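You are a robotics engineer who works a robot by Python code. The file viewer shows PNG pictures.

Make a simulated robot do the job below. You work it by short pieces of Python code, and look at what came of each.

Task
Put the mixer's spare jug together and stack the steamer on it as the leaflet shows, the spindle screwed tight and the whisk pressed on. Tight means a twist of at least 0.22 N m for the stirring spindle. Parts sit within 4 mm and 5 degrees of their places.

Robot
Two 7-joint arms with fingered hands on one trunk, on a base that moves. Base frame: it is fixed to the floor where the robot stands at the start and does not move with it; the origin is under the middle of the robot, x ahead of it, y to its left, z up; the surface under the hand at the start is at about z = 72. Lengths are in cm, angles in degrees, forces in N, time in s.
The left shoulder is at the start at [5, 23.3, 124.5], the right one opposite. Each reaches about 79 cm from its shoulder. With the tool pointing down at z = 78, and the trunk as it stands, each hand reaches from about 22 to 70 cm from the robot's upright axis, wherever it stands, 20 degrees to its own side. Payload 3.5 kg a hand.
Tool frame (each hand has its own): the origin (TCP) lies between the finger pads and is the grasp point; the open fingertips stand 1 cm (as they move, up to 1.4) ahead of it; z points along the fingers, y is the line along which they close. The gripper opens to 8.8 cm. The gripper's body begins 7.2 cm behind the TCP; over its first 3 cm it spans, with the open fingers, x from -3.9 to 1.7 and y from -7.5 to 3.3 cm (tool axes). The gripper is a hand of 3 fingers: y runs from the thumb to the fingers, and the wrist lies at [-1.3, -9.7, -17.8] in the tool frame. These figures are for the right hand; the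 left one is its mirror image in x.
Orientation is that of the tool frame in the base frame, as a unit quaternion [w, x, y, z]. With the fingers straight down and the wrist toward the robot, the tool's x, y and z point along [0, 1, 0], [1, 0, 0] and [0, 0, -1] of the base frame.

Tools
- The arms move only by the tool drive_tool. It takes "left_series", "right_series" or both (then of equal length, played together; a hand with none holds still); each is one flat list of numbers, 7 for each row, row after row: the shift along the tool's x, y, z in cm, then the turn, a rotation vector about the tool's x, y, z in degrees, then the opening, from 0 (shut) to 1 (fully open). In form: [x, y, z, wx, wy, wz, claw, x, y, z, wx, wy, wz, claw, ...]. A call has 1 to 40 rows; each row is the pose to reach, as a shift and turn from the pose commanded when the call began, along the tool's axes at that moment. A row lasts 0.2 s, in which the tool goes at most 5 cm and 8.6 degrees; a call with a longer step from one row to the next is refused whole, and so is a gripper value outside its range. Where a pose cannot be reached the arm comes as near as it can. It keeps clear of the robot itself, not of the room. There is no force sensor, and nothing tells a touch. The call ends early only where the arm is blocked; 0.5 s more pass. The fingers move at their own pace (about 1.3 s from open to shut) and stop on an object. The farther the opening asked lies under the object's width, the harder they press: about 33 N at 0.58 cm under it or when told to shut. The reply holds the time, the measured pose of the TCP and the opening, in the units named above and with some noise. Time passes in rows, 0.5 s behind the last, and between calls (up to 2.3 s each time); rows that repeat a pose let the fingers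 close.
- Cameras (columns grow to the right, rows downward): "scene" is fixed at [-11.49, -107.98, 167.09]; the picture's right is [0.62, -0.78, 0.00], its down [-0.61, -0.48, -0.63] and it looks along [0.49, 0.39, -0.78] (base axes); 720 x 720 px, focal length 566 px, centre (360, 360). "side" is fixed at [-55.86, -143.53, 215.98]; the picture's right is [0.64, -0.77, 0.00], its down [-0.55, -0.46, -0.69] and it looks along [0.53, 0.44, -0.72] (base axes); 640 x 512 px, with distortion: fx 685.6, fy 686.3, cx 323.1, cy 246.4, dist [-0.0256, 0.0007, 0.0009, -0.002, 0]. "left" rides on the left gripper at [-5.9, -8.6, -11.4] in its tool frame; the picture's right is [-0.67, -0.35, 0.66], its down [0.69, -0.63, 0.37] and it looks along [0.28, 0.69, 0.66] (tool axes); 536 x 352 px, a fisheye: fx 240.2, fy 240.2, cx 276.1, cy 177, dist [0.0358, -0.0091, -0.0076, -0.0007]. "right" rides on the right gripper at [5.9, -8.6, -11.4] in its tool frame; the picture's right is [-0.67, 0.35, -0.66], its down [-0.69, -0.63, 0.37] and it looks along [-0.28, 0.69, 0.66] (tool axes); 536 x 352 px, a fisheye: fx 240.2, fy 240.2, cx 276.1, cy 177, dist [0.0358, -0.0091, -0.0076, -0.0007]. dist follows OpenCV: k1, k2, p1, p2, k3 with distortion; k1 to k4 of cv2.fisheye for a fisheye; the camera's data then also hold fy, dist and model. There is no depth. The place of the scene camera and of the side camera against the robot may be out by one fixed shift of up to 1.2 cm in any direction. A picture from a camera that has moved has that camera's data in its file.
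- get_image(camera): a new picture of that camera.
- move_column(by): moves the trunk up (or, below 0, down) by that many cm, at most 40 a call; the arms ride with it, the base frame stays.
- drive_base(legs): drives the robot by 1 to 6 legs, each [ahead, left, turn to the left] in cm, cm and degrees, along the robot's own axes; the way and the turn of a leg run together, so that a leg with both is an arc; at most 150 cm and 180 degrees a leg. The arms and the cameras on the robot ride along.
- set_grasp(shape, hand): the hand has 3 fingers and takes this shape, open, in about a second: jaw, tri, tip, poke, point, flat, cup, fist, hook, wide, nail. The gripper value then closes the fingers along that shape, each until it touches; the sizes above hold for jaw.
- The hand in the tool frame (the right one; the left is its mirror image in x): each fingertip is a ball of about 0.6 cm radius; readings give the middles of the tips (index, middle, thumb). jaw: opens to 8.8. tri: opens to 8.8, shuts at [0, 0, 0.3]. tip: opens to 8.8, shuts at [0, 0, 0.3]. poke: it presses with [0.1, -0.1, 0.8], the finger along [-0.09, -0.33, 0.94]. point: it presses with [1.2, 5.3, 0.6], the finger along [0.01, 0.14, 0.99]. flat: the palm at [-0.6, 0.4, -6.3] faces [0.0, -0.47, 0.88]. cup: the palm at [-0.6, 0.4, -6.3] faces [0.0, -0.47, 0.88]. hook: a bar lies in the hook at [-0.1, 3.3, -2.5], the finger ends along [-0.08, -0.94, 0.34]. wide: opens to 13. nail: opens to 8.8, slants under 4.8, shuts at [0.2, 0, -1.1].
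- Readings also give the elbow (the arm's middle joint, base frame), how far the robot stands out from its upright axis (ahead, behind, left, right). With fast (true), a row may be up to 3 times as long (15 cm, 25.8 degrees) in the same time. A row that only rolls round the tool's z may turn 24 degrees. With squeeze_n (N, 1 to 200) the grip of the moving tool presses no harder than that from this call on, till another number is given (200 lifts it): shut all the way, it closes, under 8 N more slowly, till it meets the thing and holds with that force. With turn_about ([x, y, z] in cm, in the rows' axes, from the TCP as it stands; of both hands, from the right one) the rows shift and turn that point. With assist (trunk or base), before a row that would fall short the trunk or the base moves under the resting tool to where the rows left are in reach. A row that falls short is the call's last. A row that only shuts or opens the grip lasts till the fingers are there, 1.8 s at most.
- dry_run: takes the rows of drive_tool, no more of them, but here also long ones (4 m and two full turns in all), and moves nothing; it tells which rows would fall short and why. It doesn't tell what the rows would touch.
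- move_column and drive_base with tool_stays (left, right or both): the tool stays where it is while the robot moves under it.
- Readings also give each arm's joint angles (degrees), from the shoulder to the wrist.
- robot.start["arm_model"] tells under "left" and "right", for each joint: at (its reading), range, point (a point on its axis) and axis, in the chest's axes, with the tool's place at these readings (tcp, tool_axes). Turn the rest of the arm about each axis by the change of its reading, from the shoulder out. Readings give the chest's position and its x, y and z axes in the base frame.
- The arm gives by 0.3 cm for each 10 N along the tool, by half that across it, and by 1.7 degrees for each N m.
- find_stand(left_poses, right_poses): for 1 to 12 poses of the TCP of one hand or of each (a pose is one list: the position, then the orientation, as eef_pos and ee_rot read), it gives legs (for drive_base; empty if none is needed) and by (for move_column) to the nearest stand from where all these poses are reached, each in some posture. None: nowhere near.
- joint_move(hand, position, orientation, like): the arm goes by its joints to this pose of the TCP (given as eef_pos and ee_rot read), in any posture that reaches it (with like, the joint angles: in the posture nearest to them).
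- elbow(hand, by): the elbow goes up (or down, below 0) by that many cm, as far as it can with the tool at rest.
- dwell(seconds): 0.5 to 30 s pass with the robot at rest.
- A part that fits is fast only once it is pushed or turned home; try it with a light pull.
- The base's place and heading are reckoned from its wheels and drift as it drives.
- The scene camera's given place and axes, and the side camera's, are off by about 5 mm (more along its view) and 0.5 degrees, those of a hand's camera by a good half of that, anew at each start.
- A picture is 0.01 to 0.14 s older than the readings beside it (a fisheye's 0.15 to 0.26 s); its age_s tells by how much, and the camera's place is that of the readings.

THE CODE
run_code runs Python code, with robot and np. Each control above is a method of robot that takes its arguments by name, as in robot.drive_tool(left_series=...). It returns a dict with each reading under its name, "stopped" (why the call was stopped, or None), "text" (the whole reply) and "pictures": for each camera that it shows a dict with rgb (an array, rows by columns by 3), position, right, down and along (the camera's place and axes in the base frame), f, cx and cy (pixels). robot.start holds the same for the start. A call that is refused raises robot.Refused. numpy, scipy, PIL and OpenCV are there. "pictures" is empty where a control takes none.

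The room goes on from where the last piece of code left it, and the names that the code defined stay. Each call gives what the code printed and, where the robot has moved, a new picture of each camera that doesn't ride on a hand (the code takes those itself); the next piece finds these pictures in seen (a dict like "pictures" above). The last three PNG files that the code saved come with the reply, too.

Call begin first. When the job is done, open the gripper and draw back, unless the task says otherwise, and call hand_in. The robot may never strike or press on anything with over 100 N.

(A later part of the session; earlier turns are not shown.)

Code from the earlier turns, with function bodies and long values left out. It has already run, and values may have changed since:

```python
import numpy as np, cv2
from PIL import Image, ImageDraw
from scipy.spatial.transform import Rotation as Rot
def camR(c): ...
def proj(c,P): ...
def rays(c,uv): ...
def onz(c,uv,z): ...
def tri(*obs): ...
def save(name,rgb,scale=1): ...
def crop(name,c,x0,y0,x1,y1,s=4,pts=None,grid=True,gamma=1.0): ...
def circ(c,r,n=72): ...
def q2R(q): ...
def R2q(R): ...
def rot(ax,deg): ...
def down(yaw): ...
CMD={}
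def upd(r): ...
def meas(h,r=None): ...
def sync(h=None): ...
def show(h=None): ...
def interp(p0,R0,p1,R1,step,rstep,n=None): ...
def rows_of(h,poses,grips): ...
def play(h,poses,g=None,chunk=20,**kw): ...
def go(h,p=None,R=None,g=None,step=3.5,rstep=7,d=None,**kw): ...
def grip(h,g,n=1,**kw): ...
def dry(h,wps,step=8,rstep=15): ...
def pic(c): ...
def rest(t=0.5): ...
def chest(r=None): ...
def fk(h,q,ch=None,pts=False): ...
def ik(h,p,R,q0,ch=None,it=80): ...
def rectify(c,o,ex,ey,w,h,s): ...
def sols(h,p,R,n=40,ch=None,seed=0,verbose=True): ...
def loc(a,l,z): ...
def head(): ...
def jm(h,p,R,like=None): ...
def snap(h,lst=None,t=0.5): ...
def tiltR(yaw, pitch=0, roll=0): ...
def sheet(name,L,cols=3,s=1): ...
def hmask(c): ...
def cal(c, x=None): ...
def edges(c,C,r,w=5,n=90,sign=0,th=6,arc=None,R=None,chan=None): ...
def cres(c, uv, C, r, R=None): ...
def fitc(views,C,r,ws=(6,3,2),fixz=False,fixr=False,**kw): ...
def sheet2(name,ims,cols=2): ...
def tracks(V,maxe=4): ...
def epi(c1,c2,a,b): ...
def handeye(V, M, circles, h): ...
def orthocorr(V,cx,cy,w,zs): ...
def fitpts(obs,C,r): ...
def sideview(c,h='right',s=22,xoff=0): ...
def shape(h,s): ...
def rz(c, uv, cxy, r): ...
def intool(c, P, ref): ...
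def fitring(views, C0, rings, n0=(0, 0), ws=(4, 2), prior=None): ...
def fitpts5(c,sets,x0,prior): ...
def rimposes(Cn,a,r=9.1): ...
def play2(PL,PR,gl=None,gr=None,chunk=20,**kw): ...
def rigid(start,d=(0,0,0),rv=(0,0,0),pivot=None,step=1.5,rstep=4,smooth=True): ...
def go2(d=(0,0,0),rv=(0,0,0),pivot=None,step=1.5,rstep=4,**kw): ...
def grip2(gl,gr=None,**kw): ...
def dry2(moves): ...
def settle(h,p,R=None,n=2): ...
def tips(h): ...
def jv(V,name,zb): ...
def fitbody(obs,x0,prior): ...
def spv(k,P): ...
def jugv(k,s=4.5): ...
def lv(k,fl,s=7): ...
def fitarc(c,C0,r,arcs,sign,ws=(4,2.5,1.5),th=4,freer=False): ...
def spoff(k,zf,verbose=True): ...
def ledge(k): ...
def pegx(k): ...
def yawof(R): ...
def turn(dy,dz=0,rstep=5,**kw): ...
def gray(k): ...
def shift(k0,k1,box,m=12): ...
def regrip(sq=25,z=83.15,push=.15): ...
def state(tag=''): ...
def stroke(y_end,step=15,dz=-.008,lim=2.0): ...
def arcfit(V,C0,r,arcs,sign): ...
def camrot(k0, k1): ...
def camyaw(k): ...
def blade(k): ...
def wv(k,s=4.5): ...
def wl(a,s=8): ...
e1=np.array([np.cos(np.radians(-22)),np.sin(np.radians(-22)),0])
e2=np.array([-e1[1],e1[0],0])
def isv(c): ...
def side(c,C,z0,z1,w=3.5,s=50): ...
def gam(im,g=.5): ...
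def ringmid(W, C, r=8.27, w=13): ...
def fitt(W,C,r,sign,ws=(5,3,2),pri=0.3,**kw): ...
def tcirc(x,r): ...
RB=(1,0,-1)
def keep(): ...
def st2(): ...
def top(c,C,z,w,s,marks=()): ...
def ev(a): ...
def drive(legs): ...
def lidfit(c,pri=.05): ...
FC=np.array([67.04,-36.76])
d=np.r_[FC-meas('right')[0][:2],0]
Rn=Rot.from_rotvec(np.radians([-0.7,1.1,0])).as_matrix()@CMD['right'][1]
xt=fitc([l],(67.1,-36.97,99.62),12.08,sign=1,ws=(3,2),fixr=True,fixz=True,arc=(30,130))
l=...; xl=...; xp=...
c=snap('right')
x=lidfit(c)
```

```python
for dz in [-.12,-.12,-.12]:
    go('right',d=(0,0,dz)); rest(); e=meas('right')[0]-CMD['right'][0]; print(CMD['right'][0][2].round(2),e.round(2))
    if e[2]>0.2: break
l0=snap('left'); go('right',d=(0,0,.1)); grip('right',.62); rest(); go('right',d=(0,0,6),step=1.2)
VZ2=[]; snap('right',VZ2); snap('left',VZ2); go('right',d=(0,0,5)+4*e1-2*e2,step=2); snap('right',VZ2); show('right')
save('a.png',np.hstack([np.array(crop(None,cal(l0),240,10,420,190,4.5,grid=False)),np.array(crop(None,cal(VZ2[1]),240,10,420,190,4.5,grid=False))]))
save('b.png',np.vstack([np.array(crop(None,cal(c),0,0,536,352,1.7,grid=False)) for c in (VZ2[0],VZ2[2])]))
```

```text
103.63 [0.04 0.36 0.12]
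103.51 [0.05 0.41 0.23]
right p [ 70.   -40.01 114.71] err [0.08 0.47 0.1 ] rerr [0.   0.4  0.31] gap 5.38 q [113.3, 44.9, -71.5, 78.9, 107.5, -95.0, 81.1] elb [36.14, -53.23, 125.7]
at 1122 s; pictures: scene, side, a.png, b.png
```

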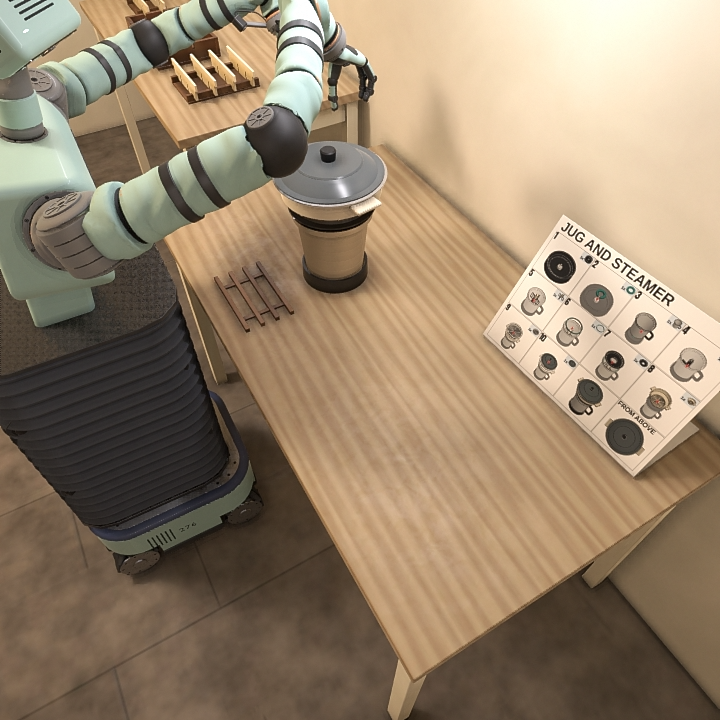

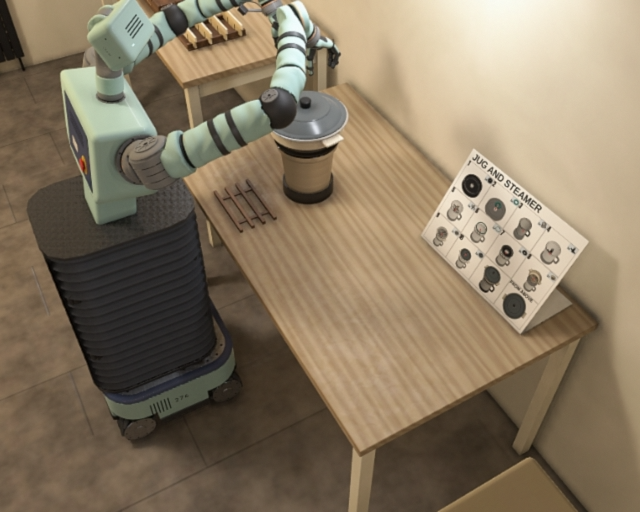

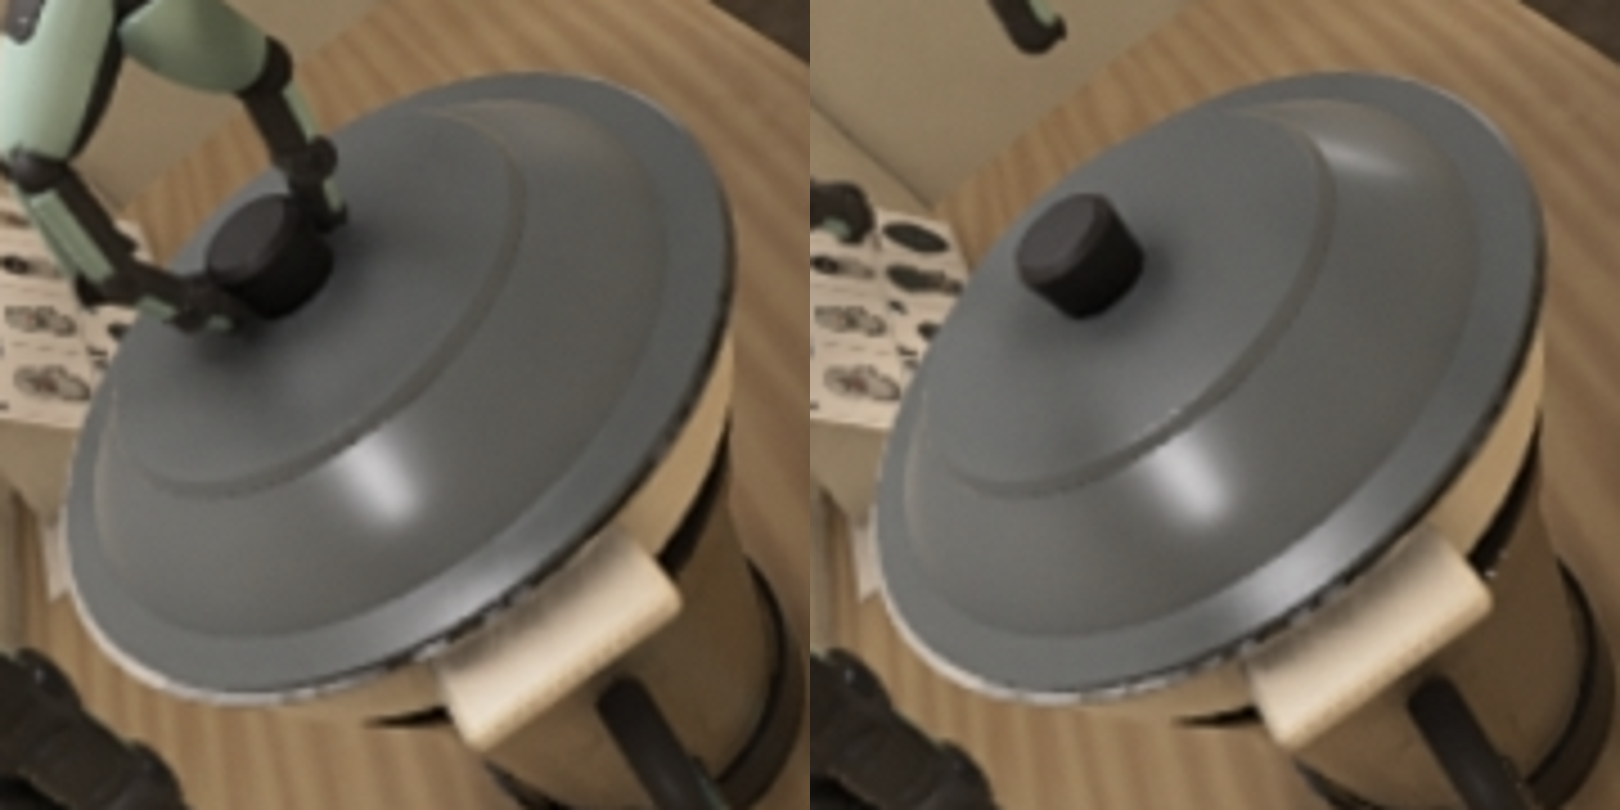

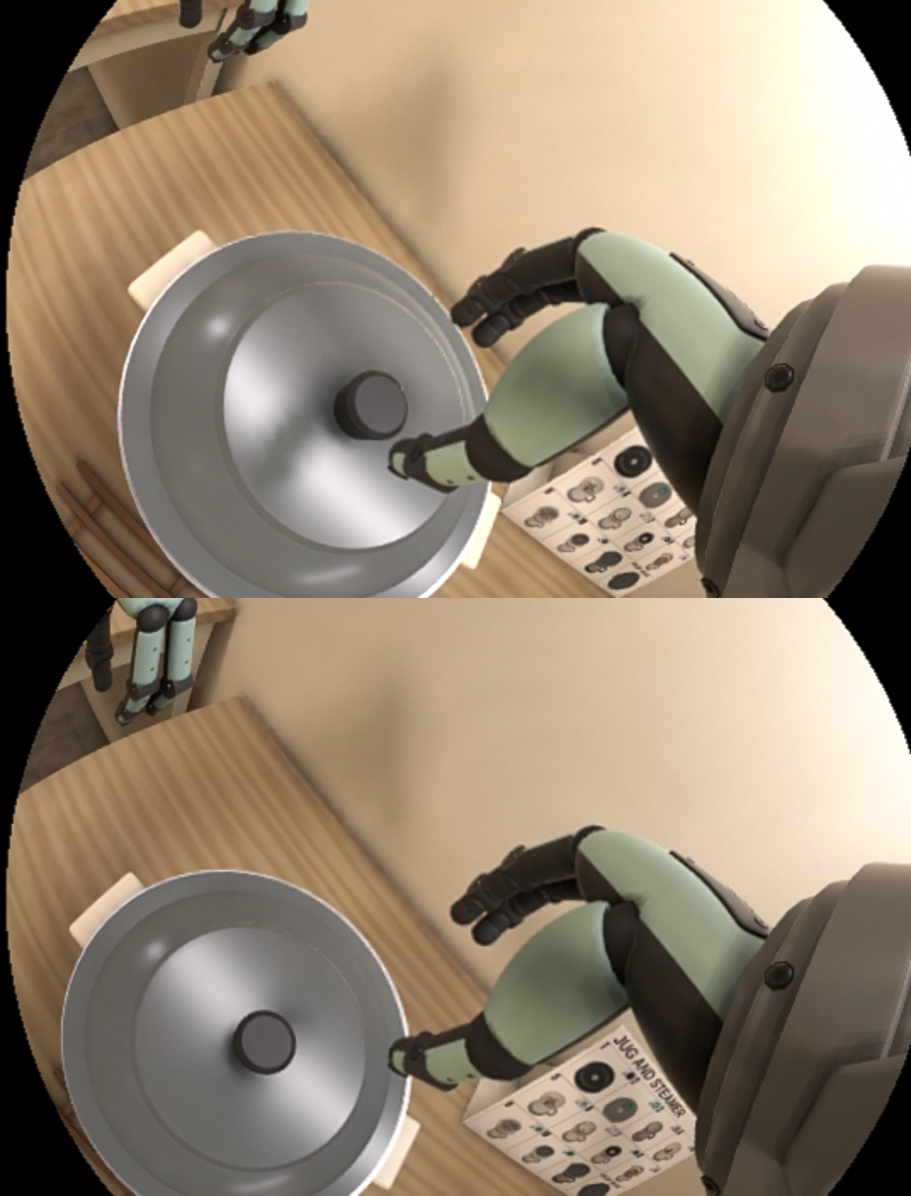

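```python
go('right',loc(46,-30,112),down(10),g=1.0); go('right',loc(42,-36,96),down(20)); go('right',loc(42,-36,82),tiltR(25,20)); SR=snap('right'); show('right')
go('left',loc(52,30,106),down(-100),g=1.0); go('left',loc(52,30,84),tiltR(-105,20)); SLf=snap('left'); show('left')
def side2(c,C,z0=70,z1=107,w=16,s=26):
    im=Image.fromarray(side(c,C,z0,z1,w,s)); dr=ImageDraw.Draw(im); dr.line([(w*s,0),(w*s,(z1-z0)*s)],fill=(255,0,0)); return np.array(im)
FC=np.array([67.03,-36.85])
A_=side2(SR,FC); B_=side2(SLf,FC)
save('a.png',np.hstack([A_,B_])); save('b.png',np.vstack([SR['rgb'],SLf['rgb']]),1.5)
```

```text
right p [ 40.47 -61.01  82.13] err [0.04 0.09 0.13] rerr [0.21 0.02 0.17] gap 8.6 q [4.2, 90.3, -27.6, 106.7, 165.1, -27.4, -86.5] elb [3.02, -64.47, 111.21]
left p [76.49 -4.77 84.01] err [ 0.38 -0.09  0.01] rerr [-0.29 -0.52 -0.07] gap 8.09 q [39.6, 55.4, -21.8, 69.8, 143.6, -92.1, -55.1] elb [55.26, 21.78, 99.28]
at 1137 s; pictures: scene, side, a.png, b.png
```

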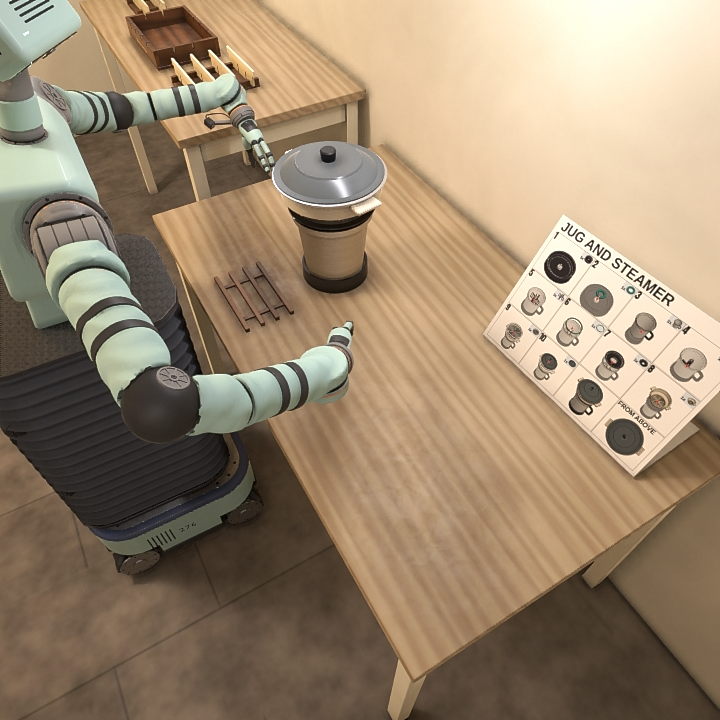

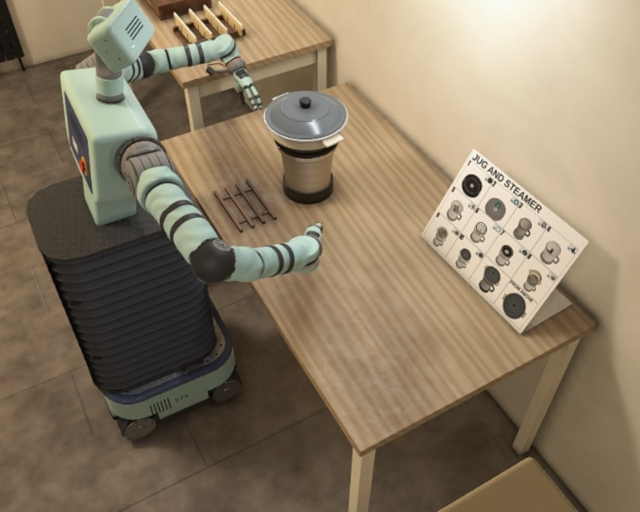

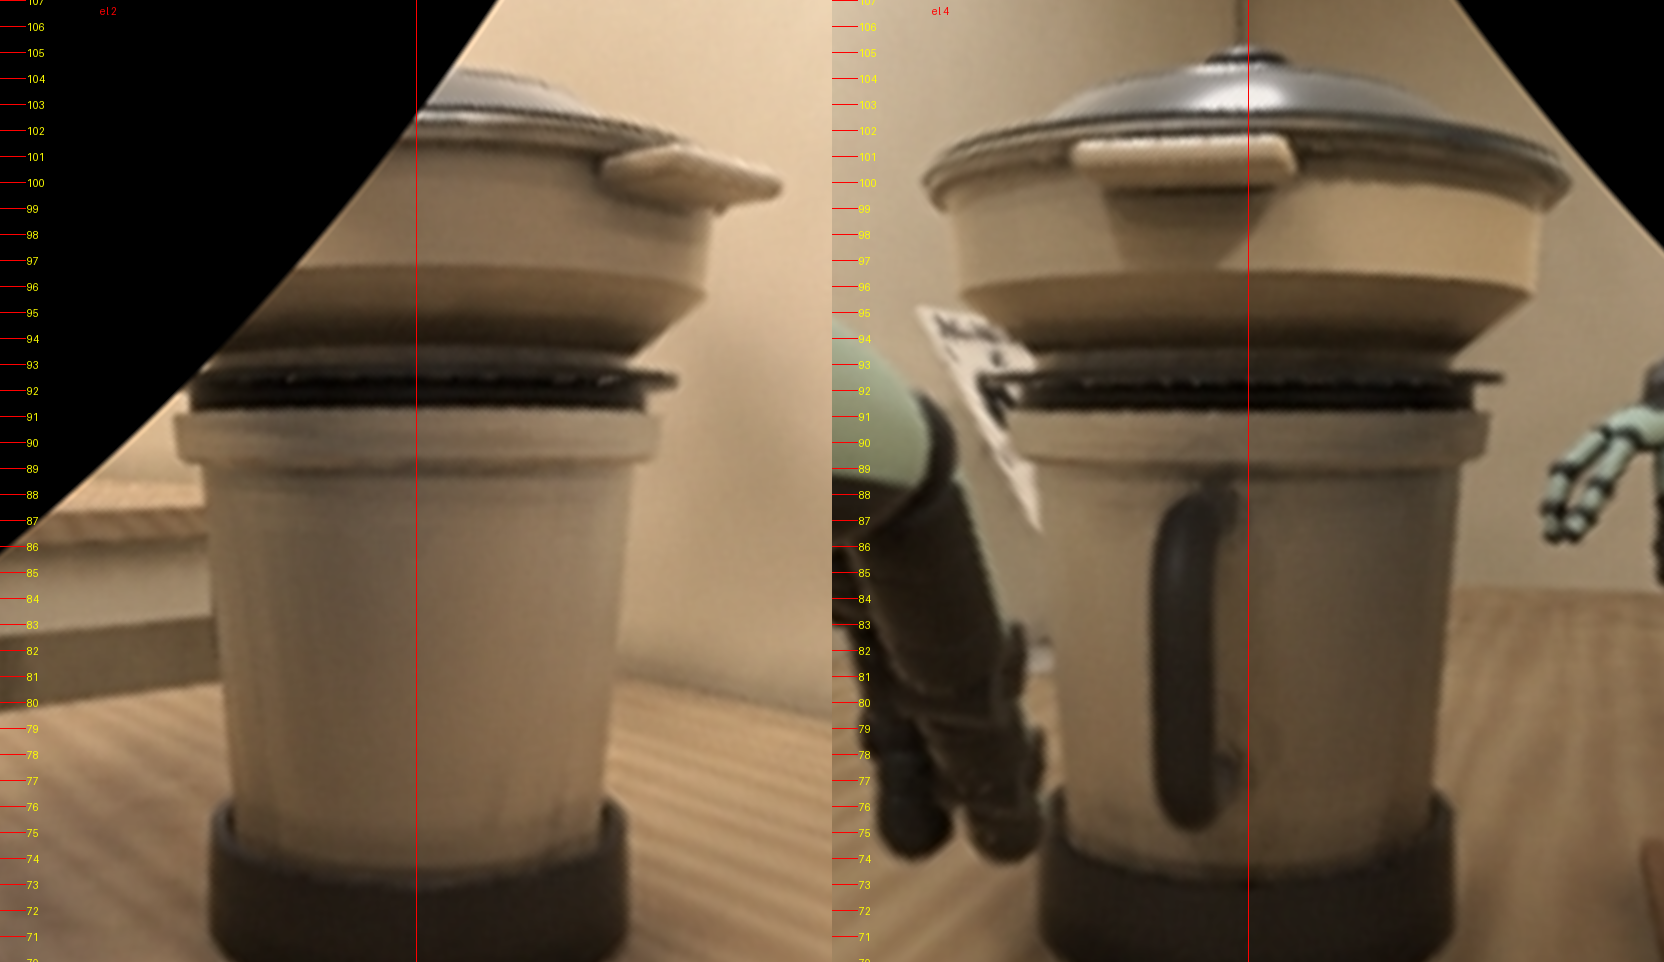

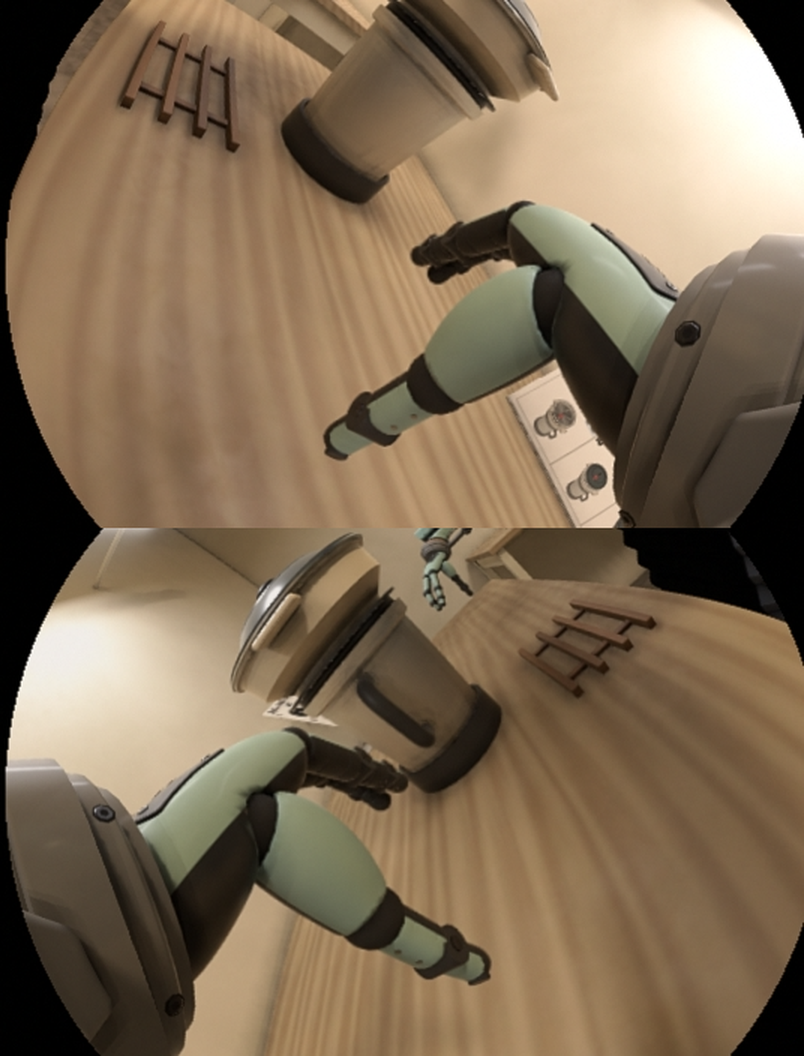

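```python
go('right',loc(40,-34,94),down(10)); go('left',loc(42,33,96),down(-70)); rest(3); show()
s1=pic('scene'); s0=robot.start['pictures']['scene']
save('a.png',np.hstack([s0['rgb'],s1['rgb']]),1.2)
```

```text
left p [68.34  2.06 95.66] err [ 0.18 -0.03 -0.34] rerr [-0.39 -0.42 -0.08] gap 8.09 q [14.1, 98.2, -8.3, 119.0, 121.8, -54.7, -5.8] elb [47.49, 33.76, 116.74]
right p [ 39.47 -58.34  94.25] err [0.07 0.12 0.25] rerr [-0.03  0.32  0.39] gap 8.6 q [30.8, 115.1, -38.7, 129.1, 109.4, -30.2, 5.6] elb [4.06, -62.62, 124.41]
at 1147 s; pictures: scene, side, a.png
```

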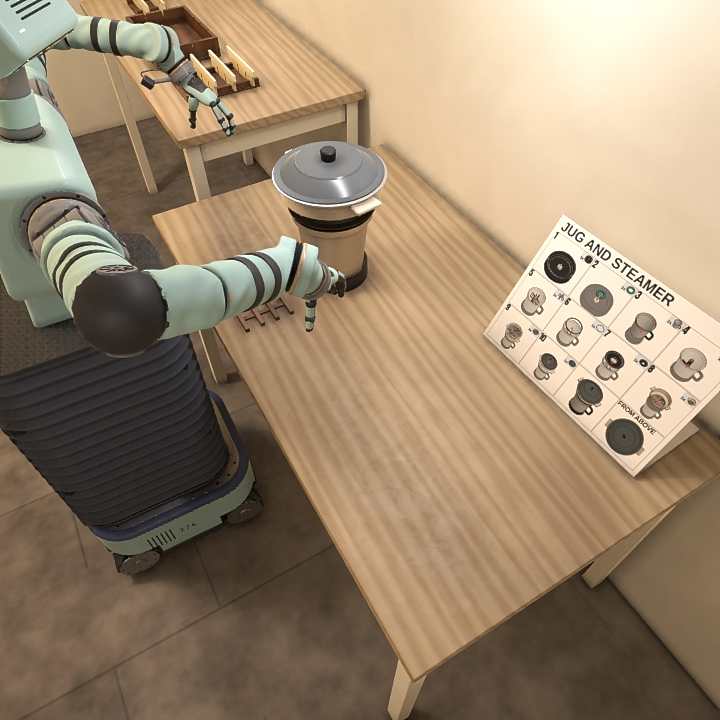

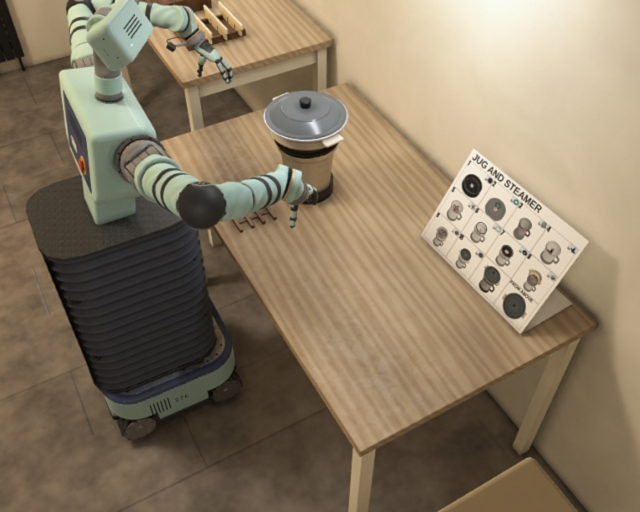

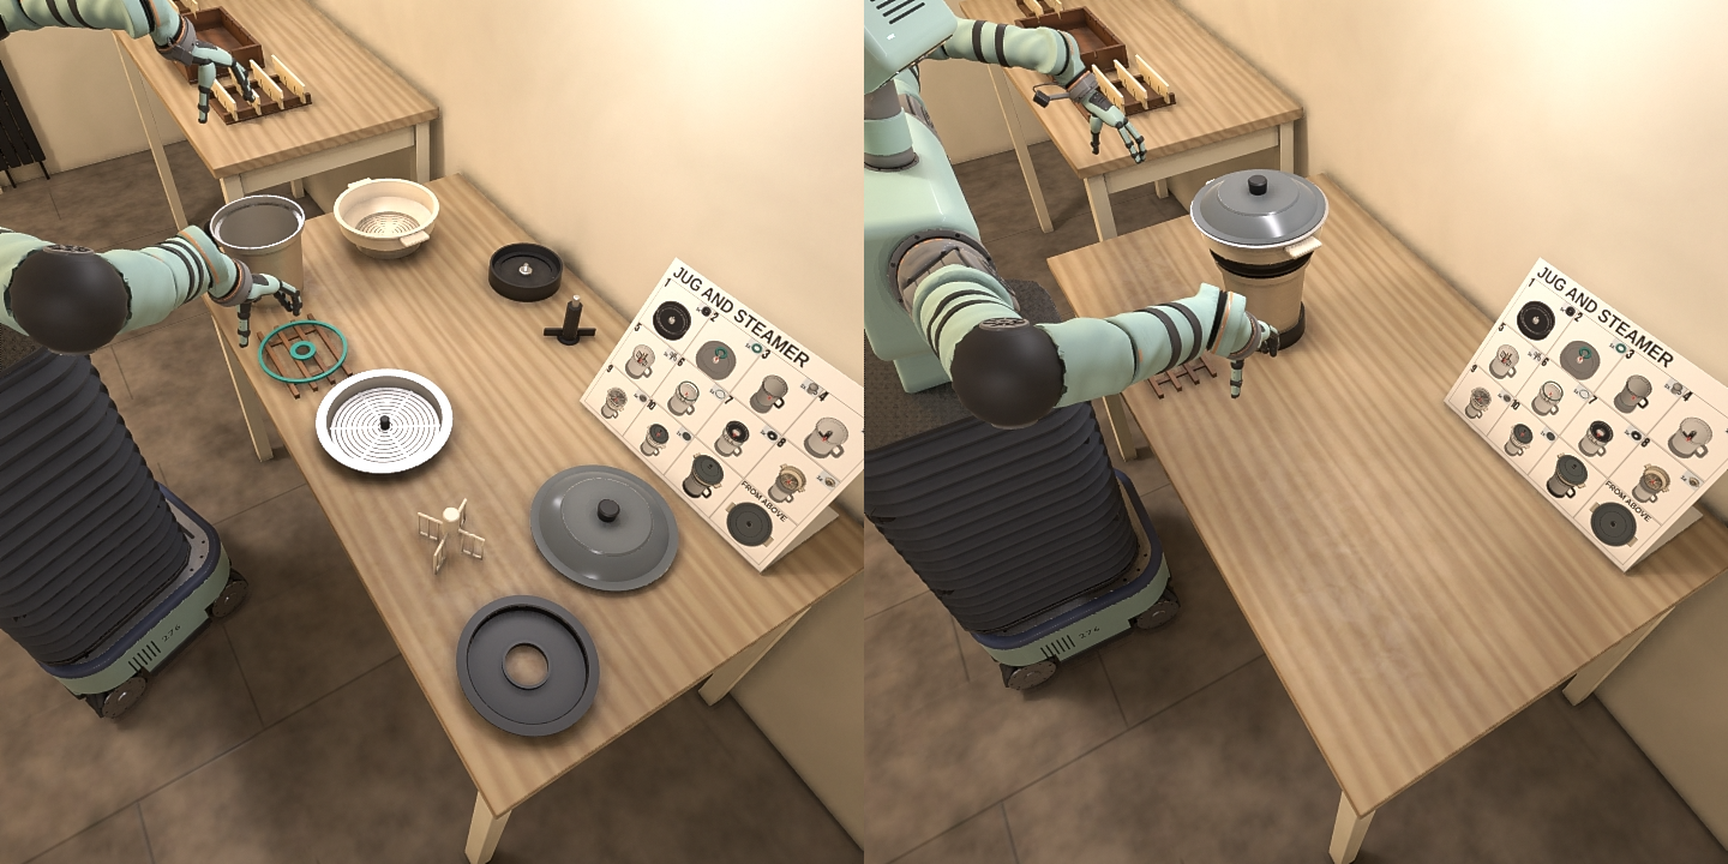

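Request:
hand_in()

```text
Handed in.
```

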